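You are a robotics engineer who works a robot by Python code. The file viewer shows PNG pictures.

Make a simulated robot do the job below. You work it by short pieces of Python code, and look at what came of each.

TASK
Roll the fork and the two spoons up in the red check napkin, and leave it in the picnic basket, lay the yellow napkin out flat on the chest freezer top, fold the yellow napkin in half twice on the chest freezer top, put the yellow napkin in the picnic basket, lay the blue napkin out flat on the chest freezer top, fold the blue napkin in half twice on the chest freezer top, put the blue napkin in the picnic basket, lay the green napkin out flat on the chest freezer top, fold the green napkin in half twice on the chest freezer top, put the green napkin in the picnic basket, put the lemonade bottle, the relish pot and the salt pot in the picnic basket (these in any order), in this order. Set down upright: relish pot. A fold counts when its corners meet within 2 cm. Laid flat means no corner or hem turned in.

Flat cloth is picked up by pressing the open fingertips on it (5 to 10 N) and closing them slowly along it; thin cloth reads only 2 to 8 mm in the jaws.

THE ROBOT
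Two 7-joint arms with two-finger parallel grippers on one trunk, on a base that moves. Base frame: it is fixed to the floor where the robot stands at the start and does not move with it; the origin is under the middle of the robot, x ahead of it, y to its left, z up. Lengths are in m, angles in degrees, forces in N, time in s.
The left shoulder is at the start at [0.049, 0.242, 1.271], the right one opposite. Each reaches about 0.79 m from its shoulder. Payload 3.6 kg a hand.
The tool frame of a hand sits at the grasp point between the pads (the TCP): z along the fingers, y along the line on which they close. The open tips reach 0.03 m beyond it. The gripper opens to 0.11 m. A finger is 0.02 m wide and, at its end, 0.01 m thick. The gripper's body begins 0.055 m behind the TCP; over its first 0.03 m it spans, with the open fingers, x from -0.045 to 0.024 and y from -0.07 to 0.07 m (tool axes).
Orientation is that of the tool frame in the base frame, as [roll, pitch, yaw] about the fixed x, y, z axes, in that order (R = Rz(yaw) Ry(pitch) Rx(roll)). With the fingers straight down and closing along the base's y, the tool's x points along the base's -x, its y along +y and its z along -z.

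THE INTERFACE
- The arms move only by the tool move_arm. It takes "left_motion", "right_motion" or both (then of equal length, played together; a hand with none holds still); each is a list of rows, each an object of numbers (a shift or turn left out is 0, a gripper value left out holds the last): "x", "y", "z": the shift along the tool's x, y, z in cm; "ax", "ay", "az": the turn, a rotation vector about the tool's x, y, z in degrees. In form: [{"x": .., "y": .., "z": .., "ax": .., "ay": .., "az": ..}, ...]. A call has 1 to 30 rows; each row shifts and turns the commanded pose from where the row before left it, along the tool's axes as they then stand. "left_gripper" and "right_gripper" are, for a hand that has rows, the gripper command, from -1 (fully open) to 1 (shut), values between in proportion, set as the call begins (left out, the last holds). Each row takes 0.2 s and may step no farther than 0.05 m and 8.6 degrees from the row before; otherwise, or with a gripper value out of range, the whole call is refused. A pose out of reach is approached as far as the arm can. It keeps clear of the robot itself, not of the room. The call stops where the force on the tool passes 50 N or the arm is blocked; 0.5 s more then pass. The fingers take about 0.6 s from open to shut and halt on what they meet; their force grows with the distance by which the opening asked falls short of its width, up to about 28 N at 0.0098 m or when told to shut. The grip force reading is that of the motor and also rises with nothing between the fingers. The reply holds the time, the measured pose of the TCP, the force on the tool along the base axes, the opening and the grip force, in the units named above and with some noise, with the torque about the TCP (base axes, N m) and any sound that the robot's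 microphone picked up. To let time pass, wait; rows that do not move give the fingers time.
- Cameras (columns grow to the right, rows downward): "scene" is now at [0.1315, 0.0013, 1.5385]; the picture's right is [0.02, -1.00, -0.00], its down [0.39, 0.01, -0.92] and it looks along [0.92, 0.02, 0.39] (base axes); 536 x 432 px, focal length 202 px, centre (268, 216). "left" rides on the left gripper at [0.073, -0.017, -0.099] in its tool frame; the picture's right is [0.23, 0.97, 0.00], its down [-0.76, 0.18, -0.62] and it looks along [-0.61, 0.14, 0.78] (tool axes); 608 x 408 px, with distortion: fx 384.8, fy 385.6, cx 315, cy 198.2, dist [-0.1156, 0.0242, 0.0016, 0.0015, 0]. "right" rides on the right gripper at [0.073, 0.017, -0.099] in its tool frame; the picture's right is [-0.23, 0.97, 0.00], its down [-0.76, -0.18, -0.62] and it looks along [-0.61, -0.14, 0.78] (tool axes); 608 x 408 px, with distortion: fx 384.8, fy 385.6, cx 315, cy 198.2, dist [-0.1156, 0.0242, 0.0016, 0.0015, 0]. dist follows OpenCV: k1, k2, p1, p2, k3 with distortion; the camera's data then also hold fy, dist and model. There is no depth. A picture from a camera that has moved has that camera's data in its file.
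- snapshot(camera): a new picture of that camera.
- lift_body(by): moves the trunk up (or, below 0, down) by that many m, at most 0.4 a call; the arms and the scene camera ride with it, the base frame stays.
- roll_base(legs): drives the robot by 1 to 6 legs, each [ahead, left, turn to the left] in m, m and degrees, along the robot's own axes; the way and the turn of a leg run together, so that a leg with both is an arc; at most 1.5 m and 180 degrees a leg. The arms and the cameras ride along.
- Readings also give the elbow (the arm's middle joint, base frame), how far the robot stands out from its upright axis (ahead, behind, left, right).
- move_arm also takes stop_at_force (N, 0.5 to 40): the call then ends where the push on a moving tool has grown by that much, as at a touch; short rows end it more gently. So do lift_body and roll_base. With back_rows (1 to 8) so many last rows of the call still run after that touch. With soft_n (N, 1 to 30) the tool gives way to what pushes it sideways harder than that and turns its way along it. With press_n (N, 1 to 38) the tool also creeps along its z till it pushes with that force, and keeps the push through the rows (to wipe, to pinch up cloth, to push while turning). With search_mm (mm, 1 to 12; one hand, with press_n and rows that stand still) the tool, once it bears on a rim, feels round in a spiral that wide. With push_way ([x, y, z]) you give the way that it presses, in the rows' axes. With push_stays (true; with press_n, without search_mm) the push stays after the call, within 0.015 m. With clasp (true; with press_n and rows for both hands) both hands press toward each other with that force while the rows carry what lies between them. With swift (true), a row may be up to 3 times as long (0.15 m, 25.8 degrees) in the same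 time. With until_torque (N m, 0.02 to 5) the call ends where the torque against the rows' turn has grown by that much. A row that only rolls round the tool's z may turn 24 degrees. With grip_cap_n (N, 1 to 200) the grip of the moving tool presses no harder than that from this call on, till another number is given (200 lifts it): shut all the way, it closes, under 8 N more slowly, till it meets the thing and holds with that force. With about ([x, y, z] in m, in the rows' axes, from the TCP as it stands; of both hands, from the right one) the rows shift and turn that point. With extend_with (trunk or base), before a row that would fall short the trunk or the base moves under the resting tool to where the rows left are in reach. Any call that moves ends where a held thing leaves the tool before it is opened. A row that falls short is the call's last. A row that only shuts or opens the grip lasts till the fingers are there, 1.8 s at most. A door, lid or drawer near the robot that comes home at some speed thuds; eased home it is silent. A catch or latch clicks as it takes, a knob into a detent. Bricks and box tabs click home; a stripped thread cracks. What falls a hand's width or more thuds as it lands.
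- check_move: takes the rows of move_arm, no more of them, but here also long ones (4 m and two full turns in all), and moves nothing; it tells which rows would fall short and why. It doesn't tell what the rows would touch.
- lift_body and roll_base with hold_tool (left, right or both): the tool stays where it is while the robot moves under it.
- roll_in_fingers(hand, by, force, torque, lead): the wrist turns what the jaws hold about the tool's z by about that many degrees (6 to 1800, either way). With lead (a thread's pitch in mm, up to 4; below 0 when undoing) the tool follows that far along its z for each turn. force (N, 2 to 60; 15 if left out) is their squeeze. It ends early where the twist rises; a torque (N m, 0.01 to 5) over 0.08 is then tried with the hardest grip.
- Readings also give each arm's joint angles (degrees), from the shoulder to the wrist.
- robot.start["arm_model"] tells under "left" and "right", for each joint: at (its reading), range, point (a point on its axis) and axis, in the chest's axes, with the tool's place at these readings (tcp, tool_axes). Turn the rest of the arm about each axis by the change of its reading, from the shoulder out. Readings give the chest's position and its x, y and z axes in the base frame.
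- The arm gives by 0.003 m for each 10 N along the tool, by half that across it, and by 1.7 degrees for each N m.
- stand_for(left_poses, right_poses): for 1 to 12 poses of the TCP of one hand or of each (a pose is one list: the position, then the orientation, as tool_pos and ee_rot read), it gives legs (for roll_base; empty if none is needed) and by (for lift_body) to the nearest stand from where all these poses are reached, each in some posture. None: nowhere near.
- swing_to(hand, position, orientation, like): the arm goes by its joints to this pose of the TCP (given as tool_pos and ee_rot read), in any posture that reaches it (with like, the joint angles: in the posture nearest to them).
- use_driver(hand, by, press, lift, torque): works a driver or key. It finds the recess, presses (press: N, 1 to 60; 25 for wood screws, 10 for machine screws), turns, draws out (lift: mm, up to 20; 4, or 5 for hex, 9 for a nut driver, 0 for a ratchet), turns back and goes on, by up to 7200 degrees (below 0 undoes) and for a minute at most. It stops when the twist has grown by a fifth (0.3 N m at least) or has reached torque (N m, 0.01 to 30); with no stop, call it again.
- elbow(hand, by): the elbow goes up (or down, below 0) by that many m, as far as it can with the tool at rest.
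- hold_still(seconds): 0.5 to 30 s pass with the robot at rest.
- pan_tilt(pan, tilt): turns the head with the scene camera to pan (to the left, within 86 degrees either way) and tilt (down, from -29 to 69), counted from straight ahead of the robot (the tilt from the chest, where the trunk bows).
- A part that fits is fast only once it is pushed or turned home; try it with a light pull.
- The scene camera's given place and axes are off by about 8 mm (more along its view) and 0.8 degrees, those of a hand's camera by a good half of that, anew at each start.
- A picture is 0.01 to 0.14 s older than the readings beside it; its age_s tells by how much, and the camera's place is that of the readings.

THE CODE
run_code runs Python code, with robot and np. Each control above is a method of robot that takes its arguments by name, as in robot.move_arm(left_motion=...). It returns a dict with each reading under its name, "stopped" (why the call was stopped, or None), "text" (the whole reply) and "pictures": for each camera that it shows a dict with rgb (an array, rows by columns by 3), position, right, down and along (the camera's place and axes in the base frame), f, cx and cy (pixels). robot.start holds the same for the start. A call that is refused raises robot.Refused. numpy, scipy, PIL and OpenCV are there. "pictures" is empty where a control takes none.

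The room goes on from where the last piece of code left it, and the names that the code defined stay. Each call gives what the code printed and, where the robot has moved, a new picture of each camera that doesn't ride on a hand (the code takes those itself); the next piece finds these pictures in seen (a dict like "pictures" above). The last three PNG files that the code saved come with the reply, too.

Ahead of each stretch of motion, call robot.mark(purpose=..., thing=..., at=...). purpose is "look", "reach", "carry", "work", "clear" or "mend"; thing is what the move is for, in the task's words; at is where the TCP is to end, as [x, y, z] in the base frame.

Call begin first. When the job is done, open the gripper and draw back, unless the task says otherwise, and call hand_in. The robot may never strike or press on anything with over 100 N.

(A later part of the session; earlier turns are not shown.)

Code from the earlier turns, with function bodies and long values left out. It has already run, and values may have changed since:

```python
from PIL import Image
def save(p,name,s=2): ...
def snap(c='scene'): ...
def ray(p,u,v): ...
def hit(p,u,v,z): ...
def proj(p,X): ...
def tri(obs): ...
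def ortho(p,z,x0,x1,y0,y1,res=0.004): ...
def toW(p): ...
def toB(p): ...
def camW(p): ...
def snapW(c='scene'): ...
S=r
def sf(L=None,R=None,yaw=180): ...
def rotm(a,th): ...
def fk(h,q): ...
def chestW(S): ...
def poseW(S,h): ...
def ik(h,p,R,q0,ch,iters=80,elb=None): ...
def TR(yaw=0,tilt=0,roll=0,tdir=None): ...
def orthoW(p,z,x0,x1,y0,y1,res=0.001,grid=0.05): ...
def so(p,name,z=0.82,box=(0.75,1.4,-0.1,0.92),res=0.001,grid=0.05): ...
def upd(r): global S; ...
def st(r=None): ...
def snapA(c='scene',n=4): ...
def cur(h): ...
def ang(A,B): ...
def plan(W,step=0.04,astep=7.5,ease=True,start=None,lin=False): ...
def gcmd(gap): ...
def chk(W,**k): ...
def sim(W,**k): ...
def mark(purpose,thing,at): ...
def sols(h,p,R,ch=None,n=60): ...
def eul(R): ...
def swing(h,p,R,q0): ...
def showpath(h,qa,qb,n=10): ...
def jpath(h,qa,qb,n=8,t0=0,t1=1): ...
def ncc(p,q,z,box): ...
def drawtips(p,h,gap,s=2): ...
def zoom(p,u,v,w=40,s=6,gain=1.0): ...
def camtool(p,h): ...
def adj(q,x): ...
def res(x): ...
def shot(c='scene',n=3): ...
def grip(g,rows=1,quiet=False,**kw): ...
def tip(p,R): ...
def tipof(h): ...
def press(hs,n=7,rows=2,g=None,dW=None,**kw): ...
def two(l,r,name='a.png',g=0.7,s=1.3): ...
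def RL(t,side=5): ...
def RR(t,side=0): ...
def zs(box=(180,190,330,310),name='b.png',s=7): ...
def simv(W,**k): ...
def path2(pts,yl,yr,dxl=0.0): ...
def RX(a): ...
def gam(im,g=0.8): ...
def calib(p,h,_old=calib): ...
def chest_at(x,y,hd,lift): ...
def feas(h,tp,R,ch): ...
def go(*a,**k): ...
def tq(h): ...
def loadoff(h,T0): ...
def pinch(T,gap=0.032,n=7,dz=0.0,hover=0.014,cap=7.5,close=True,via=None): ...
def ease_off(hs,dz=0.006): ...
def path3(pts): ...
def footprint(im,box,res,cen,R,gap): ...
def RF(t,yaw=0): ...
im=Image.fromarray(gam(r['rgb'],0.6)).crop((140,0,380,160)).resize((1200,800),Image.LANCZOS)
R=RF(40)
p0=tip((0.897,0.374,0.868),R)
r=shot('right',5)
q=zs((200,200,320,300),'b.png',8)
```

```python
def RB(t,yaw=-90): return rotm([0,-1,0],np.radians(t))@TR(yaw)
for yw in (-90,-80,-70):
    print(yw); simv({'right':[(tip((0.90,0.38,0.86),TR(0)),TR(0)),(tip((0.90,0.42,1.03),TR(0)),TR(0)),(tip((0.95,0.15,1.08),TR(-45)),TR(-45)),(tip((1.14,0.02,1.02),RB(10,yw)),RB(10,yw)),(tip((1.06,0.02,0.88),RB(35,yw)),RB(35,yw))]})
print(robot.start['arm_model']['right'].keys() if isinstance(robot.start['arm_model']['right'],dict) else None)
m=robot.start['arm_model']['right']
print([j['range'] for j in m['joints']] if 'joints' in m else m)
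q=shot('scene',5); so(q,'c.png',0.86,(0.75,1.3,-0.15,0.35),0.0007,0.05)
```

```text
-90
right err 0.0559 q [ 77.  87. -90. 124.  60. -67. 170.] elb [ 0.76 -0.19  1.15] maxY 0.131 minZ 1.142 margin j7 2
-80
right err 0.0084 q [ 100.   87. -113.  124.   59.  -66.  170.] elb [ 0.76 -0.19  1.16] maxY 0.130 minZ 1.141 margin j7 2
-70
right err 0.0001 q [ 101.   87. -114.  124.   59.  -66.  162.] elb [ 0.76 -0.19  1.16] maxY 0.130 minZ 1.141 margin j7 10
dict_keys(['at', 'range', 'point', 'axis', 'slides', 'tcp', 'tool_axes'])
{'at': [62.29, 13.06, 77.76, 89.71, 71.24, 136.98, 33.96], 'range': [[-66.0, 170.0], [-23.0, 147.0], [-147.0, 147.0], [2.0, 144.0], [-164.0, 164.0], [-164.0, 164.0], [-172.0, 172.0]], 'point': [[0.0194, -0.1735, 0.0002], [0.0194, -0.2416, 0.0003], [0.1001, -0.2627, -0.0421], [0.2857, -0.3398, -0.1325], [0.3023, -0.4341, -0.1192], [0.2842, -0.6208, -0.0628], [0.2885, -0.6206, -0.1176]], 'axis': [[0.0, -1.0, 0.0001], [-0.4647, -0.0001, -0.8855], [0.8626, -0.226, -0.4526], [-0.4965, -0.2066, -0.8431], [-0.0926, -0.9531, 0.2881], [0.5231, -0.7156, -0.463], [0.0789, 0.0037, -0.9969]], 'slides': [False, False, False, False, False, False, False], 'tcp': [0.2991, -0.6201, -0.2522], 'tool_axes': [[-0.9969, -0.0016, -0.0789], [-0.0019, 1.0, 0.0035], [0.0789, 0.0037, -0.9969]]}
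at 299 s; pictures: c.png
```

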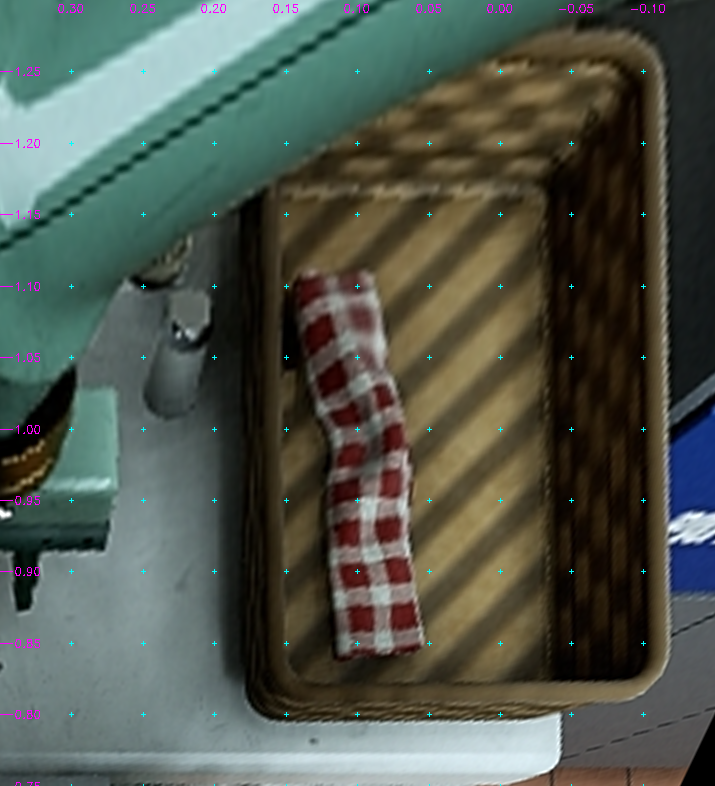

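```python
upd(robot.hold_still(seconds=0.5))
R=TR(90)
W={'right':[(tip((0.857,0.42,0.888),R),R)]}
simv(W)
mark('reach','yellow napkin',tip((0.857,0.42,0.855),R))
go(W,grip={'right':0.046},step=0.02,hold=1)
r=shot('right',5); save(r,'a.png',2)
box=(0.79,0.95,0.34,0.52); im=orthoW(r,0.855,*box,0.0002,0.01); footprint(im,box,0.0002,(0.857,0.42),R,0.046); Image.fromarray(im).save('c.png')
q=zs((200,200,320,300),'b.png',8)
```

```text
right err 0.0002 q [  88.   13.  -90.  106.  115. -110.   56.] elb [0.93 0.14 1.11] maxY 0.140 minZ 1.111 margin j4 24
t 302.9 stopped None | base [0.4864 0.2987] 17.6 chest [0.5375 0.3144 1.1721] pitch 9.3 out [0.65, 0.32, 0.48, 0.33]
  left [0.9997 0.721  1.0373] z [ 0.32  0.34 -0.88] y [0.79 0.42 0.45] F [ 0.3  0.2 -0.3] gap 0.0 g 8.1 elb [0.68 0.79 1.16] q [  97   38  -81   89   98 -113    9]
  right [0.8578 0.4206 0.9178] z [-0.01 -0.   -1.  ] y [-1.    0.    0.01] F [-0.1  0.1 -0.5] gap 0.046 g 0.1 elb [0.93 0.14 1.11] q [  88   13  -90  106  115 -110   56]
at 303 s; pictures: scene, a.png, c.png, b.png
```

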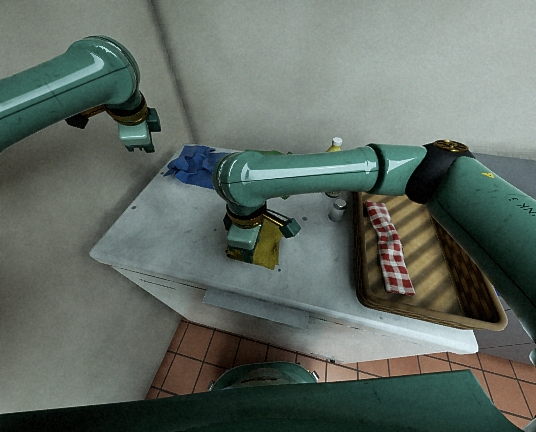

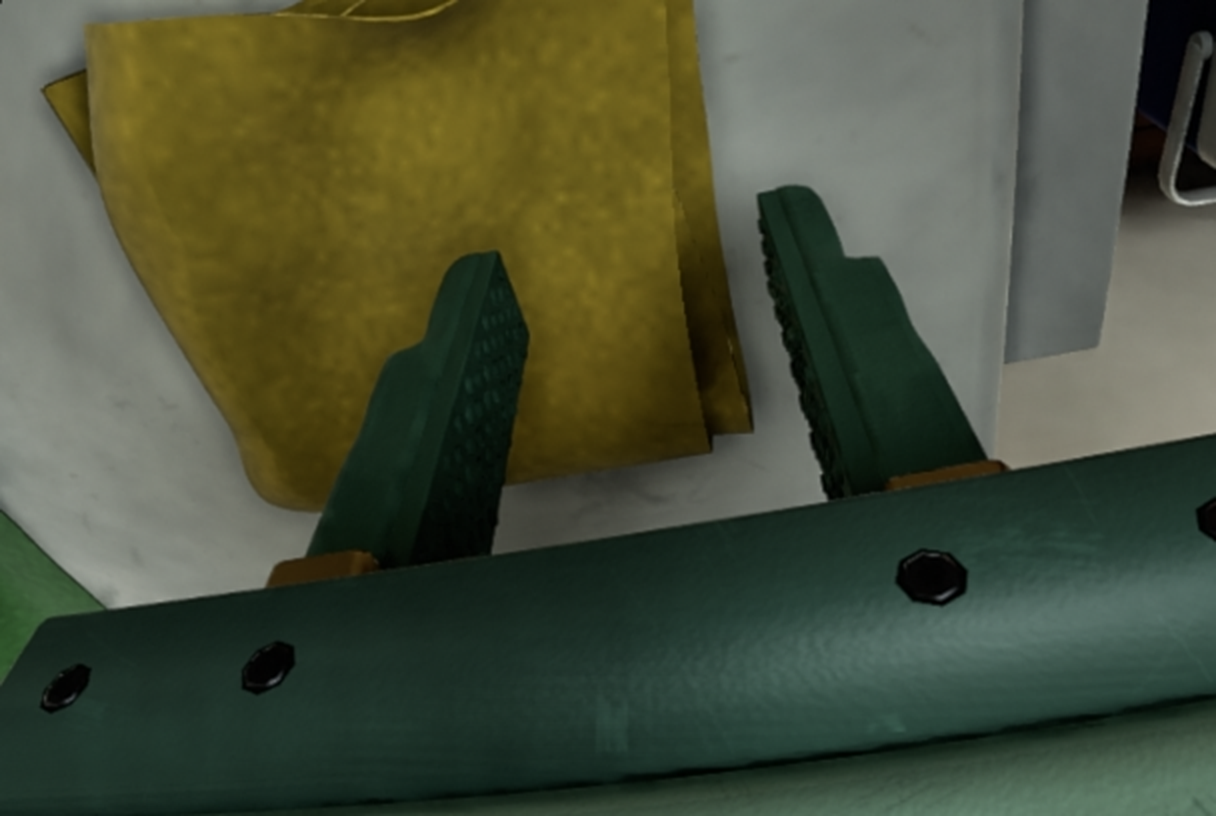

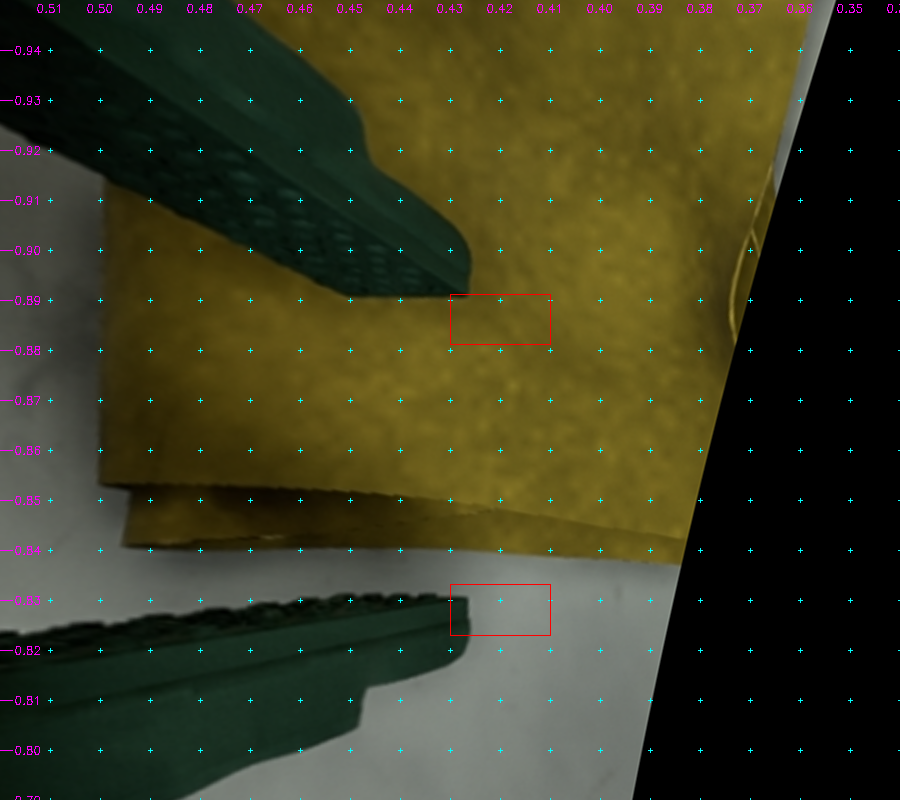

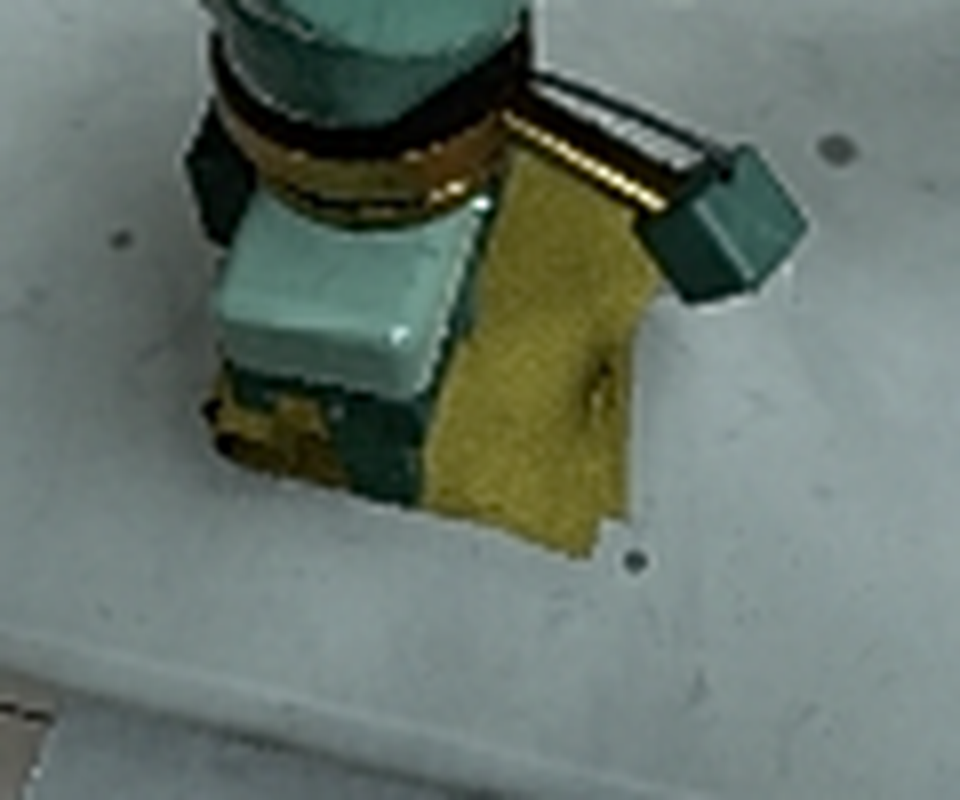

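```python
pinch({'right':((0.859,0.418),RR(2))},gap=0.046,n=8,close=False)
r=shot('right',5); save(r,'a.png',2)
```

```text
press [('right', array([0.8593, 0.4176, 0.8517]), array([-1., -1.,  9.]), 0.0458, 0.2)] None 305.2
  load offset {'right': array([-0.0137, -9.518 ])}
  level {'right': np.float64(0.21994636304403242)}
  load offset {'right': array([ 0.0137, -9.3192])}
  level {'right': np.float64(-0.22076813768821044)}
  load offset {'right': array([ 0.0065, -8.8327])}
at 307 s; pictures: scene, a.png
```

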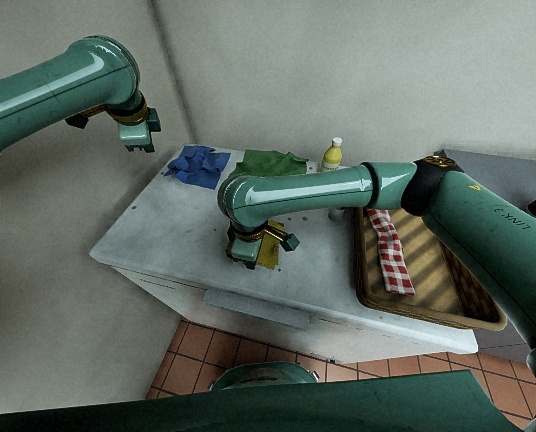

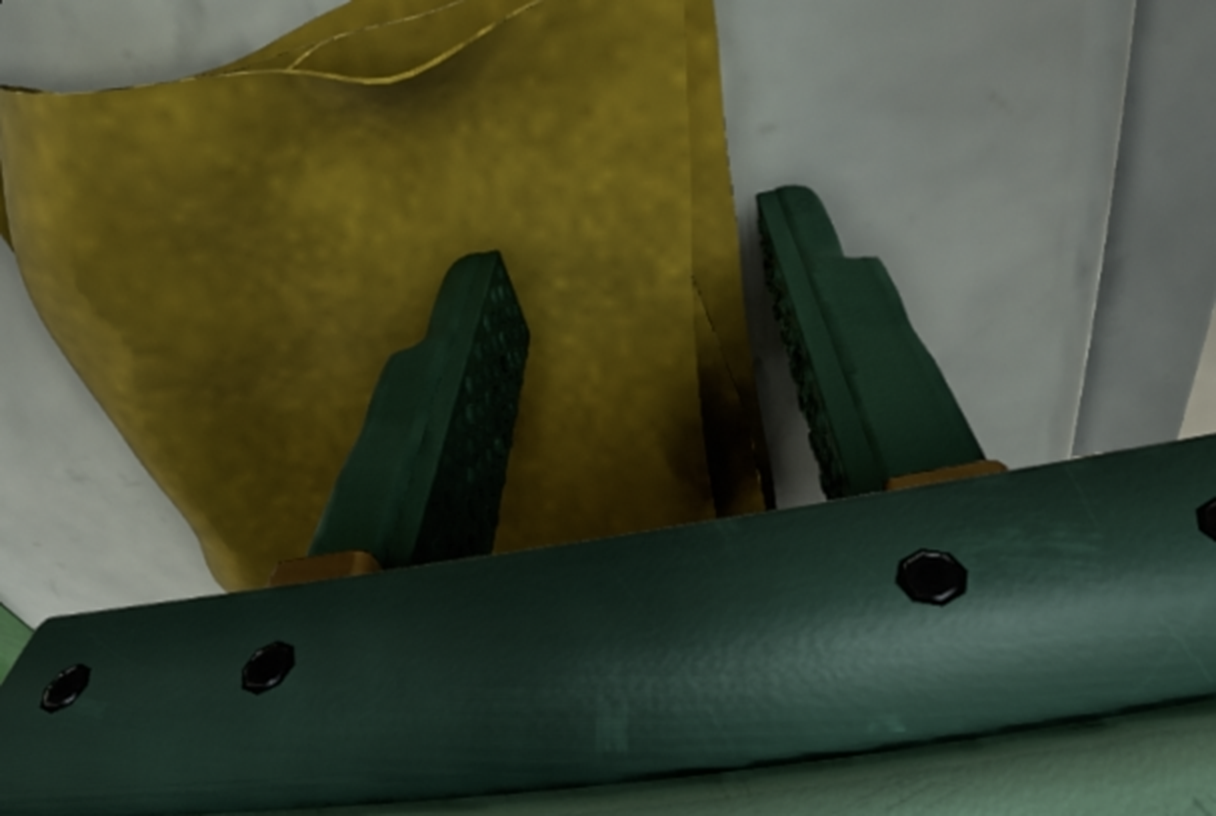

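```python
press(['right'],8,rows=2,g=0.0,grip_cap_n=7.5)
ease_off(['right'])
r=shot('right',5); save(r,'c.png',2)
mark('carry','yellow napkin',tip((1.06,0.035,0.88),RR(35)))
go({'right':[(tip((0.87,0.418,0.895),RR(2)),RR(2))]},step=0.015,hold=1)
r=shot('right',5); save(r,'a.png',2)
q=zs((200,200,320,300),'b.png',8)
```

```text
press [('right', array([0.8592, 0.4178, 0.8525]), array([ 0.2, -0.4,  8.6]), 0.0147, 6.3)] None 309.9
eased [('right', array([0.8592, 0.4176, 0.8576]), 0.0063, 15.4)]
t 311.7 stopped None | base [0.4864 0.2987] 17.6 chest [0.5373 0.3144 1.1718] pitch 9.3 out [0.65, 0.32, 0.48, 0.34]
  left [0.9996 0.7208 1.0378] z [ 0.33  0.34 -0.88] y [0.78 0.43 0.45] F [ 0.4  0.  -0.5] gap 0.0 g 8.7 elb [0.68 0.79 1.16] q [  98   38  -81   89   98 -113    9]
  right [0.8692 0.4181 0.9231] z [ 0.03 -0.   -1.  ] y [-1.   -0.   -0.03] F [-0.2 -0.  -0.5] gap 0.0029 g 27.7 elb [0.93 0.14 1.12] q [  90   14  -91  106  115 -110   55]
at 312 s; pictures: scene, c.png, a.png, b.png
```

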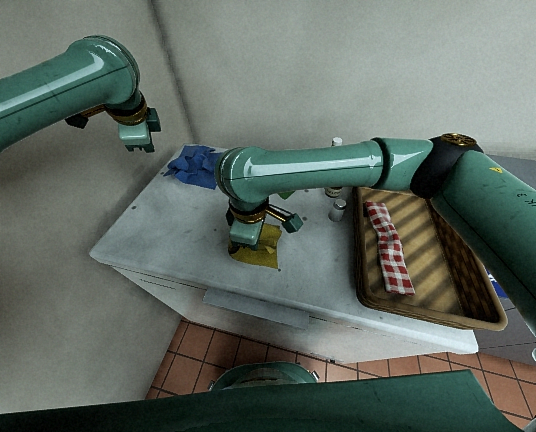

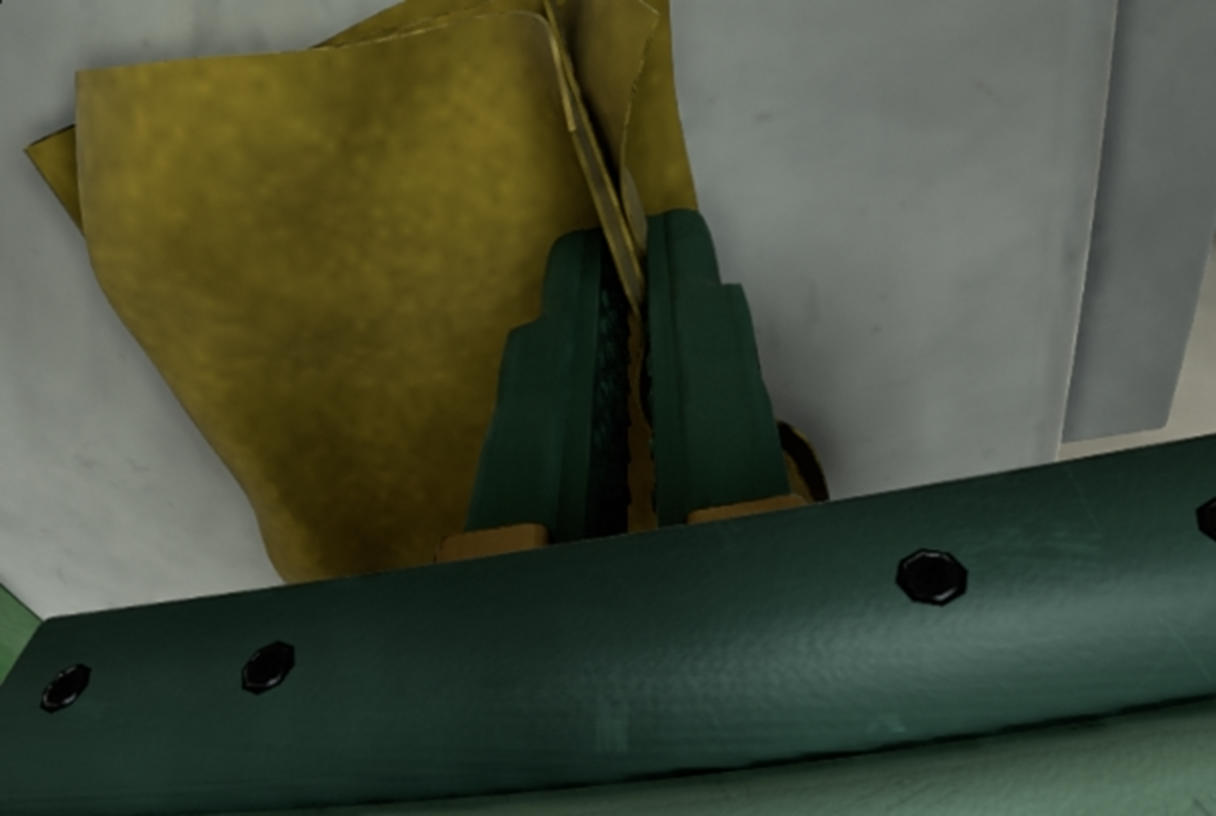

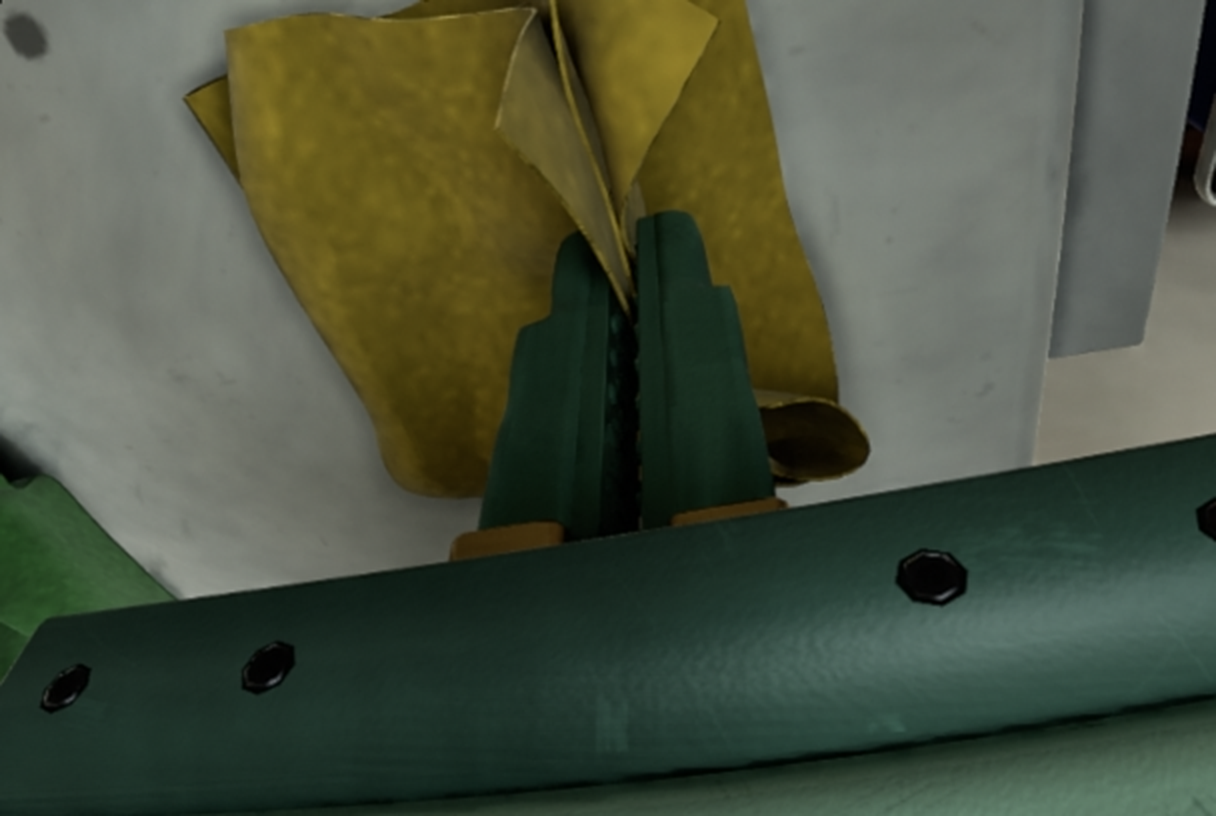

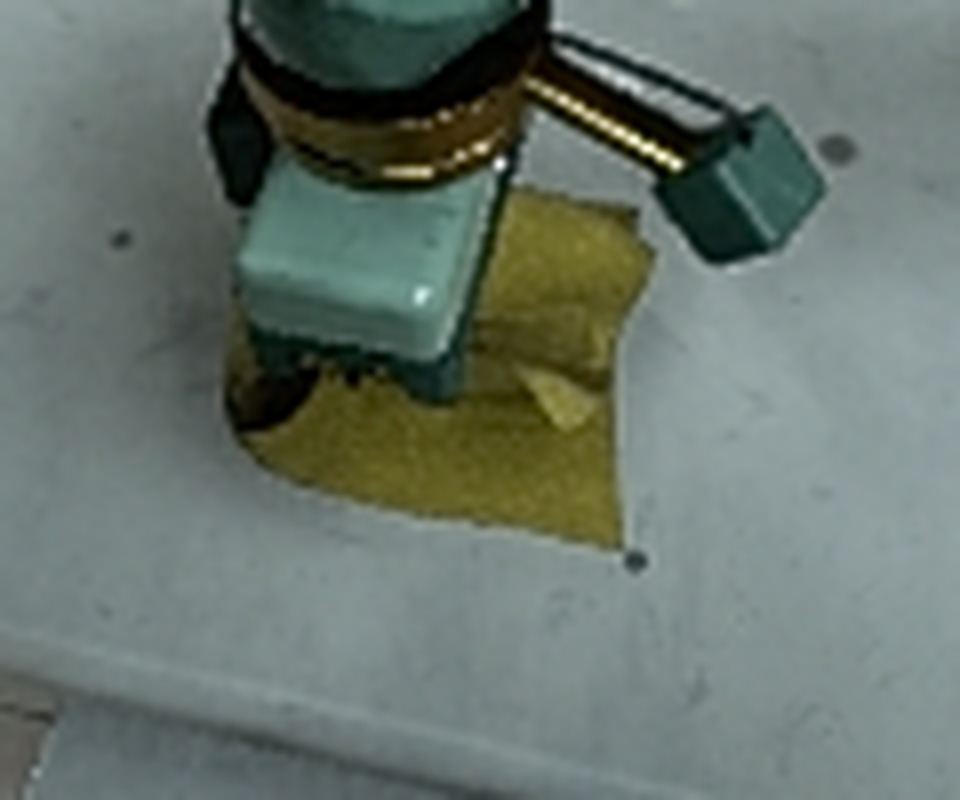

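```python
box=(0.79,1.0,0.33,0.53); so(r,'c.png',0.853,box,0.00025,0.01)
so(q,'b.png',0.855,(0.78,1.05,0.28,0.56),0.0004,0.02)
```

```text
at 312 s; pictures: c.png, b.png
```

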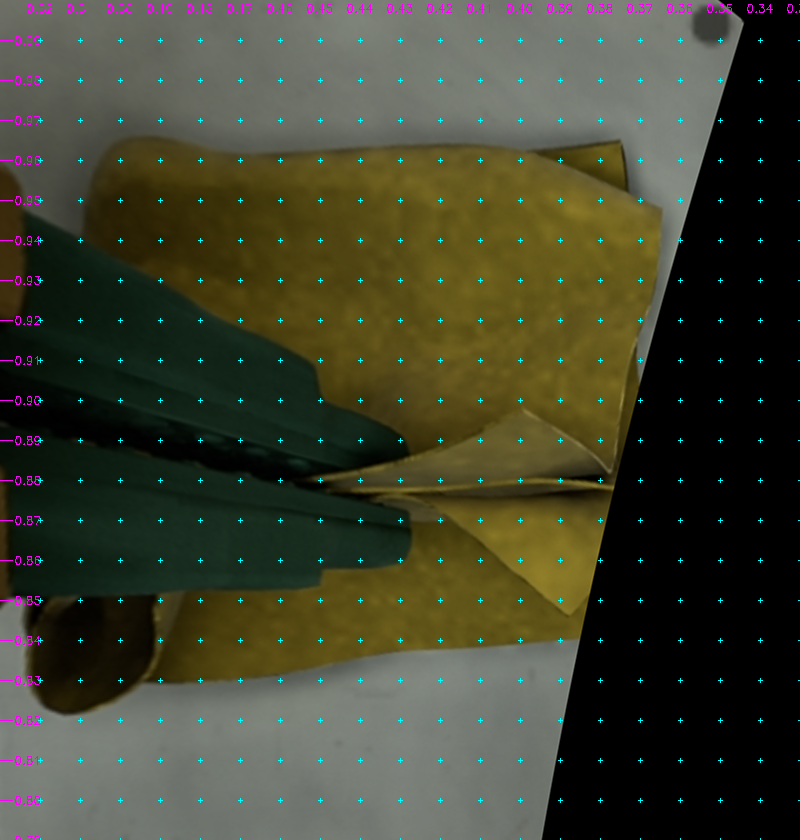

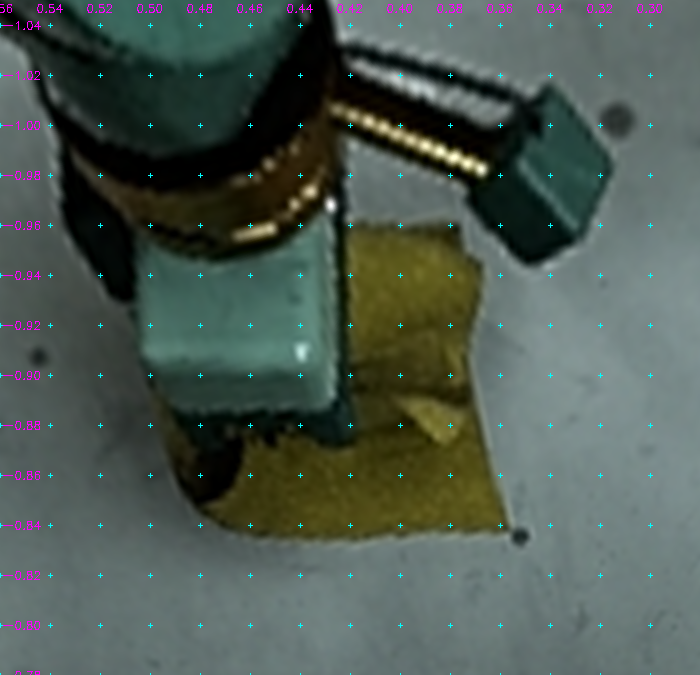

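```python
R=RR(38); p0=tip((0.872,0.418,0.868),R)
mark('mend','yellow napkin',p0)
W={'right':[(tip((0.876,0.418,0.882),RR(20)),RR(20)),(p0,R)]}
simv(W)
go(W,step=0.015,hold=1,quiet=True)
grip({'right':0.02},rows=1,quiet=True)
R2=TR(0)
W={'right':[(p0-0.03*R[:,2]+[-0.006,0,-0.004],R),(p0-0.06*R[:,2]+[-0.006,0,0.0],R)]}
simv(W)
go(W,step=0.015,hold=3)
r=shot('right',5); save(r,'a.png',2)
q=zs((200,200,320,300),'b.png',8)
so(q,'c.png',0.855,(0.78,1.05,0.28,0.56),0.0004,0.02)
```

```text
right err 0.0 q [  96.   -1. -113.  116.   95. -124.   92.] elb [0.91 0.21 1.14] maxY 0.213 minZ 1.122 margin j2 22
right err 0.0 q [ 105.   -7. -110.  122.  109. -127.  103.] elb [0.9  0.24 1.19] maxY 0.244 minZ 1.152 margin j2 16
  >> ["right hand out of reach, approached as far as the arm can: row 4 (row 4: the arm would meet the robot's body; short by 0.01 m and 0.0 degrees)"]
  !! right off by [ 0.0163  0.0003 -0.0238]
t 315.1 stopped None | base [0.4864 0.2987] 17.6 chest [0.5373 0.3145 1.1724] pitch 9.3 out [0.65, 0.32, 0.48, 0.3]
  left [0.9996 0.721  1.0376] z [ 0.32  0.34 -0.88] y [0.79 0.42 0.45] F [ 0.4  0.  -0.6] gap 0.0 g 8.2 elb [0.68 0.79 1.17] q [  97   38  -81   89   98 -113    9]
  right [0.8269 0.4183 0.9151] z [ 0.61 -0.   -0.79] y [-0.79  0.01 -0.61] F [0.1 0.3 0.4] gap 0.0199 g 0.2 elb [0.91 0.23 1.17] q [ 101   -5 -112  119  103 -125   99]
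at 315 s; pictures: scene, a.png, b.png, c.png
```

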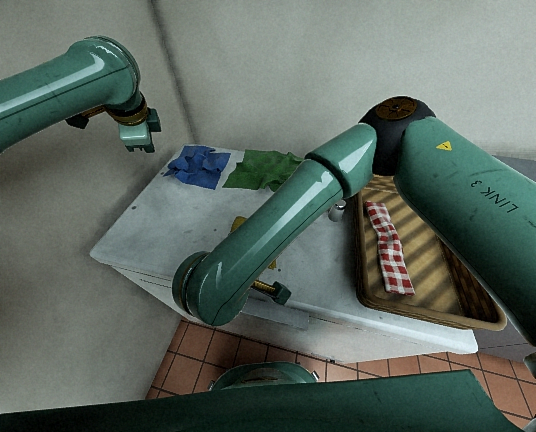

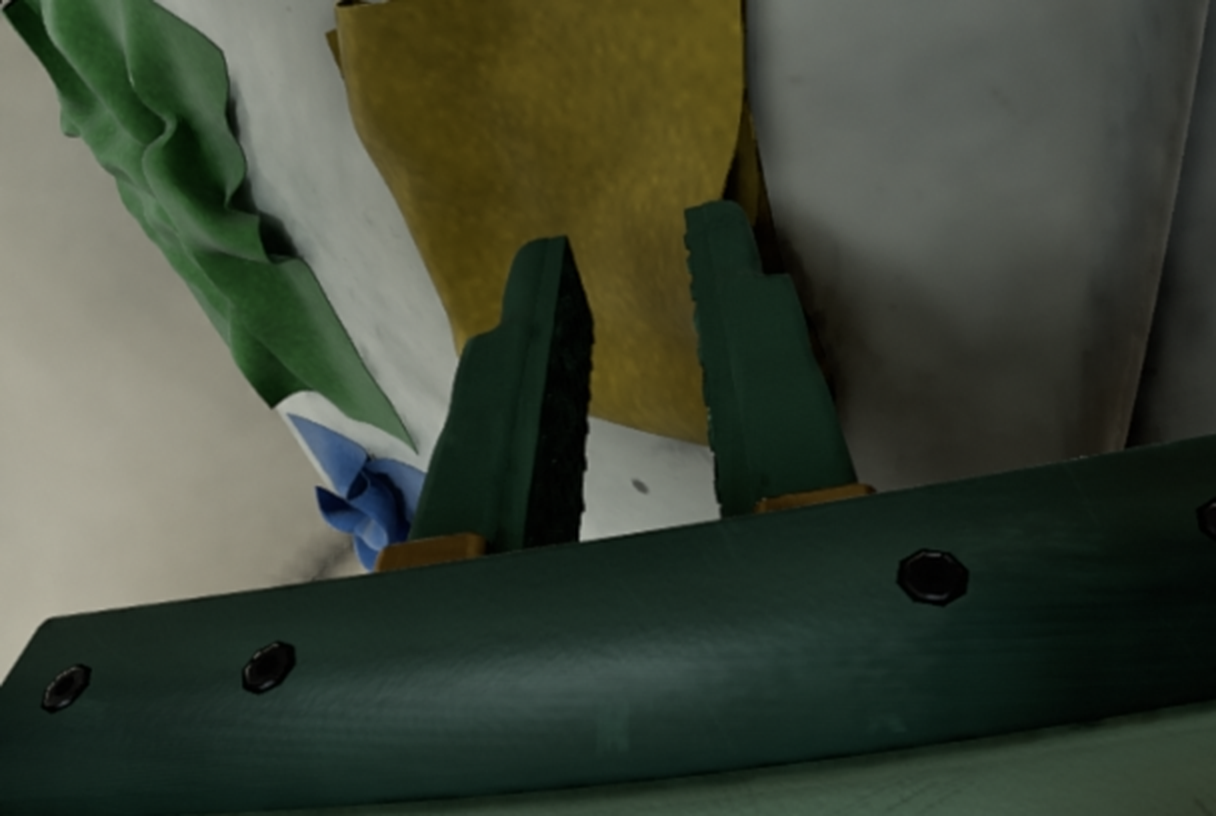

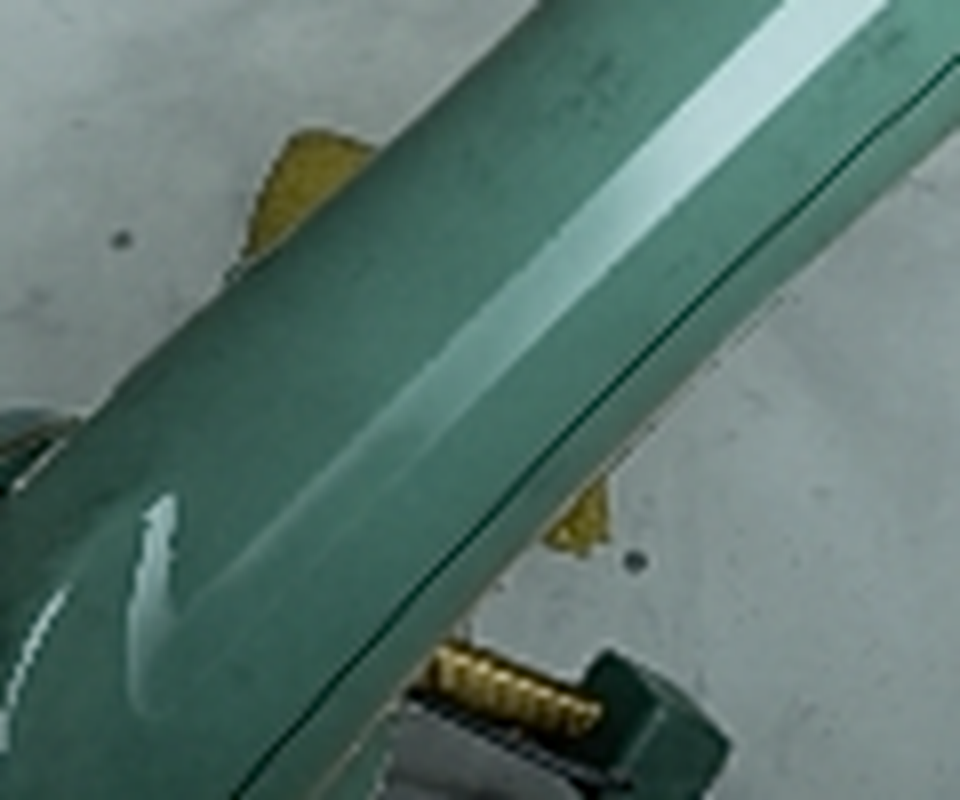

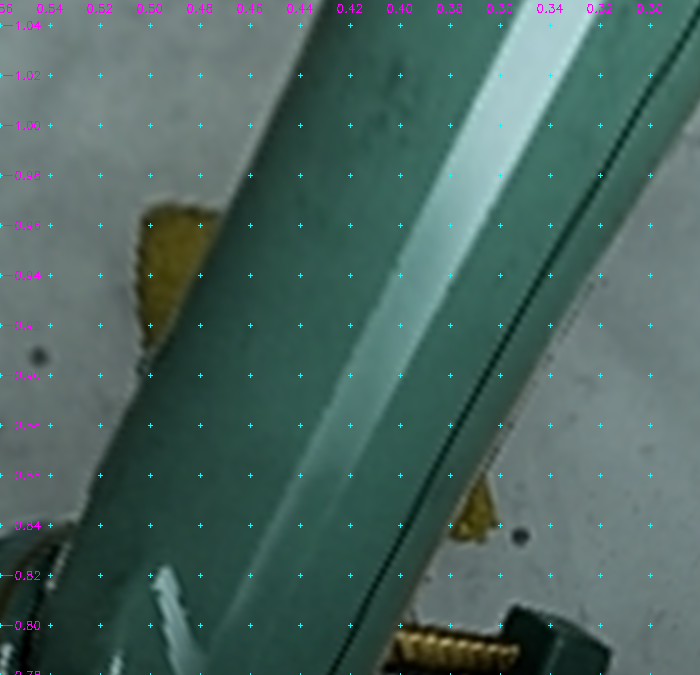

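```python
R=TR(0)
mark('reach','yellow napkin',tip((0.895,0.485,0.855),R))
W={'right':[(tip((0.852,0.42,0.915),RR(25)),RR(25)),(tip((0.862,0.45,0.92),R),R)]}
simv(W)
go(W,grip={'right':0.05},step=0.02,hold=1)
r=shot('right',5); save(r,'a.png',2)
so(r,'c.png',0.856,(0.80,1.0,0.33,0.53),0.00022,0.01)
```

```text
right err 0.0001 q [103.   8. -99. 100. 121. -97. 139.] elb [0.93 0.17 1.18] maxY 0.219 minZ 1.167 margin j2 21
t 318.8 stopped None | base [0.4864 0.2987] 17.6 chest [0.5378 0.3147 1.1704] pitch 9.4 out [0.65, 0.32, 0.48, 0.31]
  left [0.9993 0.7212 1.0377] z [ 0.32  0.34 -0.88] y [0.78 0.43 0.45] F [ 0.5  0.4 -0.6] gap 0.0 g 8.4 elb [0.68 0.79 1.17] q [  98   38  -80   90   98 -113    9]
  right [0.8614 0.4504 0.9489] z [ 0.   -0.01 -1.  ] y [ 0.    1.   -0.01] F [-0.1 -0.  -0.3] gap 0.05 g 0.0 elb [0.93 0.17 1.18] q [103   7 -99 100 122 -98 140]
at 319 s; pictures: scene, a.png, c.png
```

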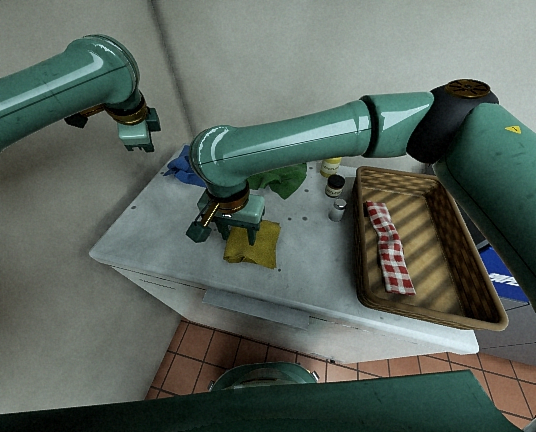

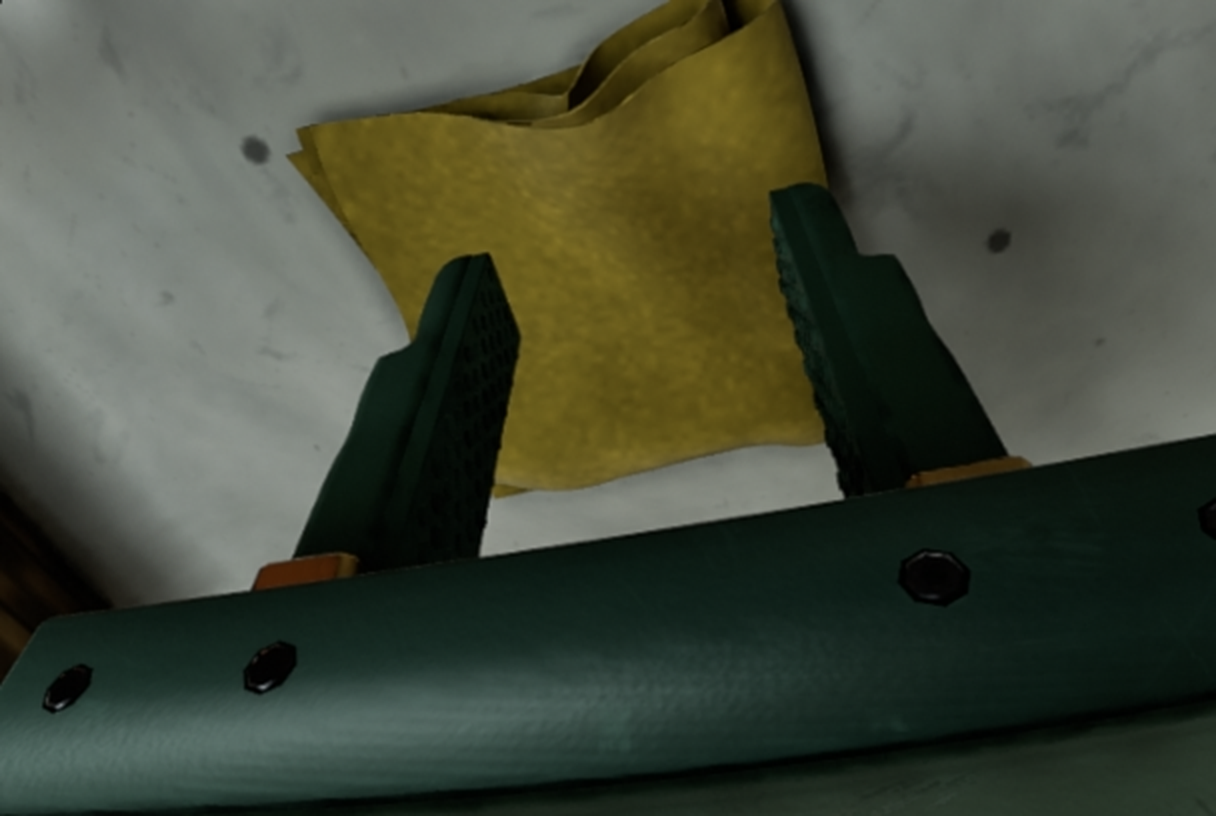

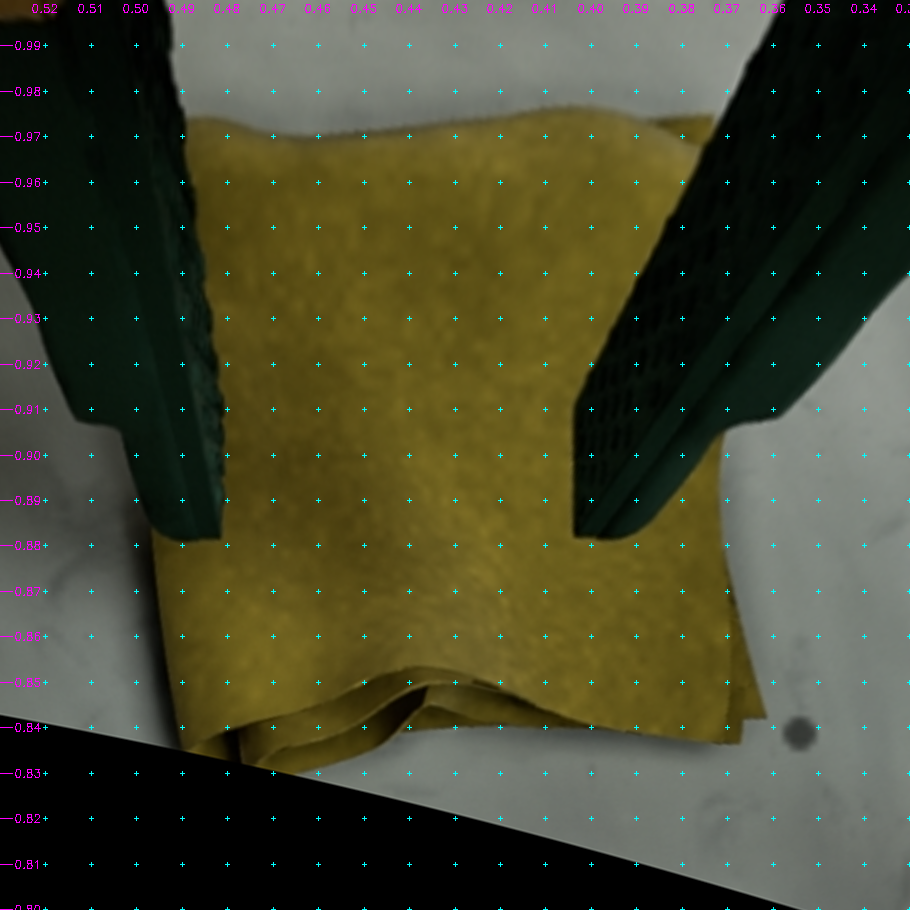

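```python
R=RF(-1.5)
go({'right':[(tip((0.902,0.479,0.885),R),R)]},step=0.02,hold=1,quiet=True)
r=shot('right',5); save(r,'a.png',2)
box=(0.84,0.98,0.42,0.54); im=orthoW(r,0.860,*box,0.00017,0.01); footprint(im,box,0.00017,(0.902,0.479),R,0.05); Image.fromarray(im).save('c.png')
```

```text
at 320 s; pictures: scene, a.png, c.png
```

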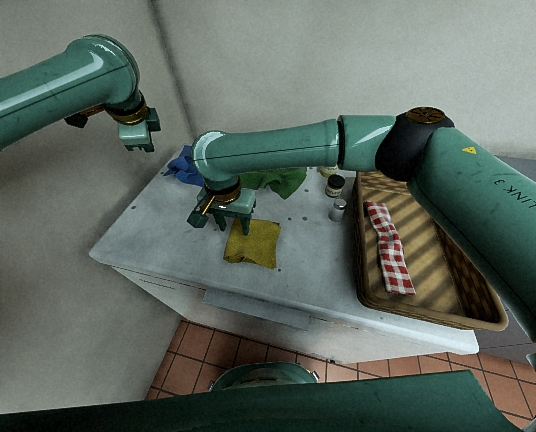

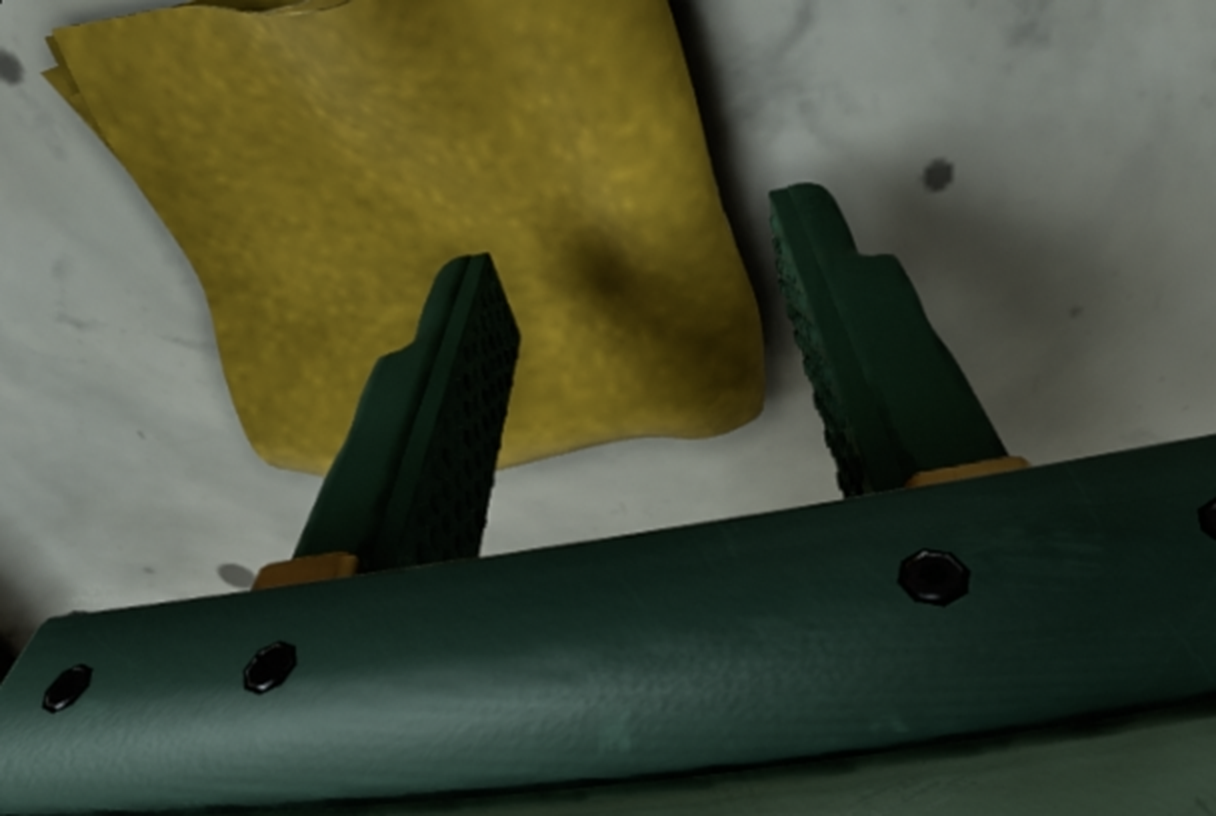

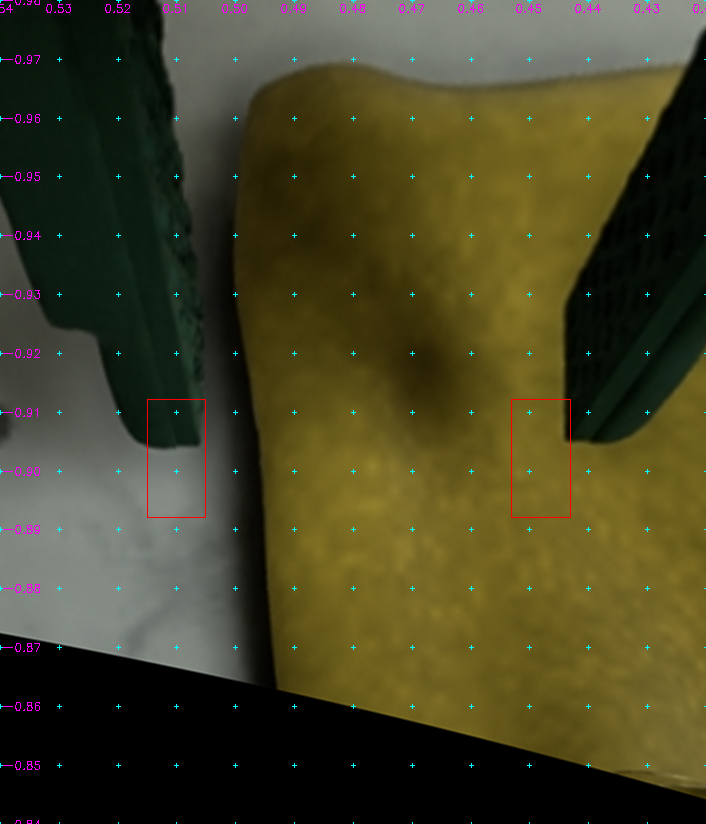

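```python
def shut(hs,n=8,cap=7.5):
    press(hs,n,rows=2,g=0.0,grip_cap_n=cap)
    for it in range(3):
        if max(S[h+'_finger_gap'] for h in hs)<0.0075: break
        press(hs,n,rows=2,g=0.0,grip_cap_n=cap+4*(it+1))
    ease_off(hs)
pinch({'right':((0.902,0.475),RF(-1.5))},gap=0.05,n=7,close=False)
shut(['right'],7)
mark('carry','yellow napkin',tip((1.06,0.035,0.88),RR(35)))
go({'right':[(tip((0.902,0.462,0.905),TR(0)),TR(0))]},step=0.015,hold=1)
r=shot('right',5); save(r,'a.png',2)
q=zs((200,200,320,300),'b.png',8)
```

```text
press [('right', array([0.9014, 0.4748, 0.8522]), array([-0.4, -0. ,  7.6]), 0.05, 0.4)] None 322.6
  load offset {'right': array([-0.0056, -7.9862])}
press [('right', array([0.9017, 0.4756, 0.8528]), array([-0.4,  1.3,  7. ]), 0.0134, 6.6)] None 326.5
press [('right', array([0.9017, 0.4756, 0.8529]), array([-0.7,  0.9,  7.3]), 0.0124, 10.2)] None 327.4
press [('right', array([0.9019, 0.4755, 0.8531]), array([-0.6,  1.2,  7.1]), 0.0113, 13.6)] None 328.0
press [('right', array([0.9014, 0.4756, 0.8537]), array([0.8, 1.8, 8.3]), 0.0092, 15.7)] None 328.8
eased [('right', array([0.9012, 0.4747, 0.8567]), 0.0025, 28.3)]
t 330.6 stopped None | base [0.4864 0.2987] 17.6 chest [0.5378 0.3143 1.1708] pitch 9.4 out [0.65, 0.32, 0.48, 0.31]
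  left [0.9996 0.7206 1.038 ] z [ 0.33  0.34 -0.88] y [0.78 0.42 0.45] F [ 0.5  0.2 -0.4] gap 0.0 g 8.3 elb [0.68 0.79 1.17] q [  98   38  -80   90   98 -113    9]
  right [0.9023 0.4622 0.9346] z [ 0.  0. -1.] y [-0.  1. -0.] F [-0.   0.1 -0.6] gap 0.0025 g 28.1 elb [0.93 0.18 1.17] q [100   6 -99  91 120 -98 131]
at 331 s; pictures: scene, a.png, b.png
```

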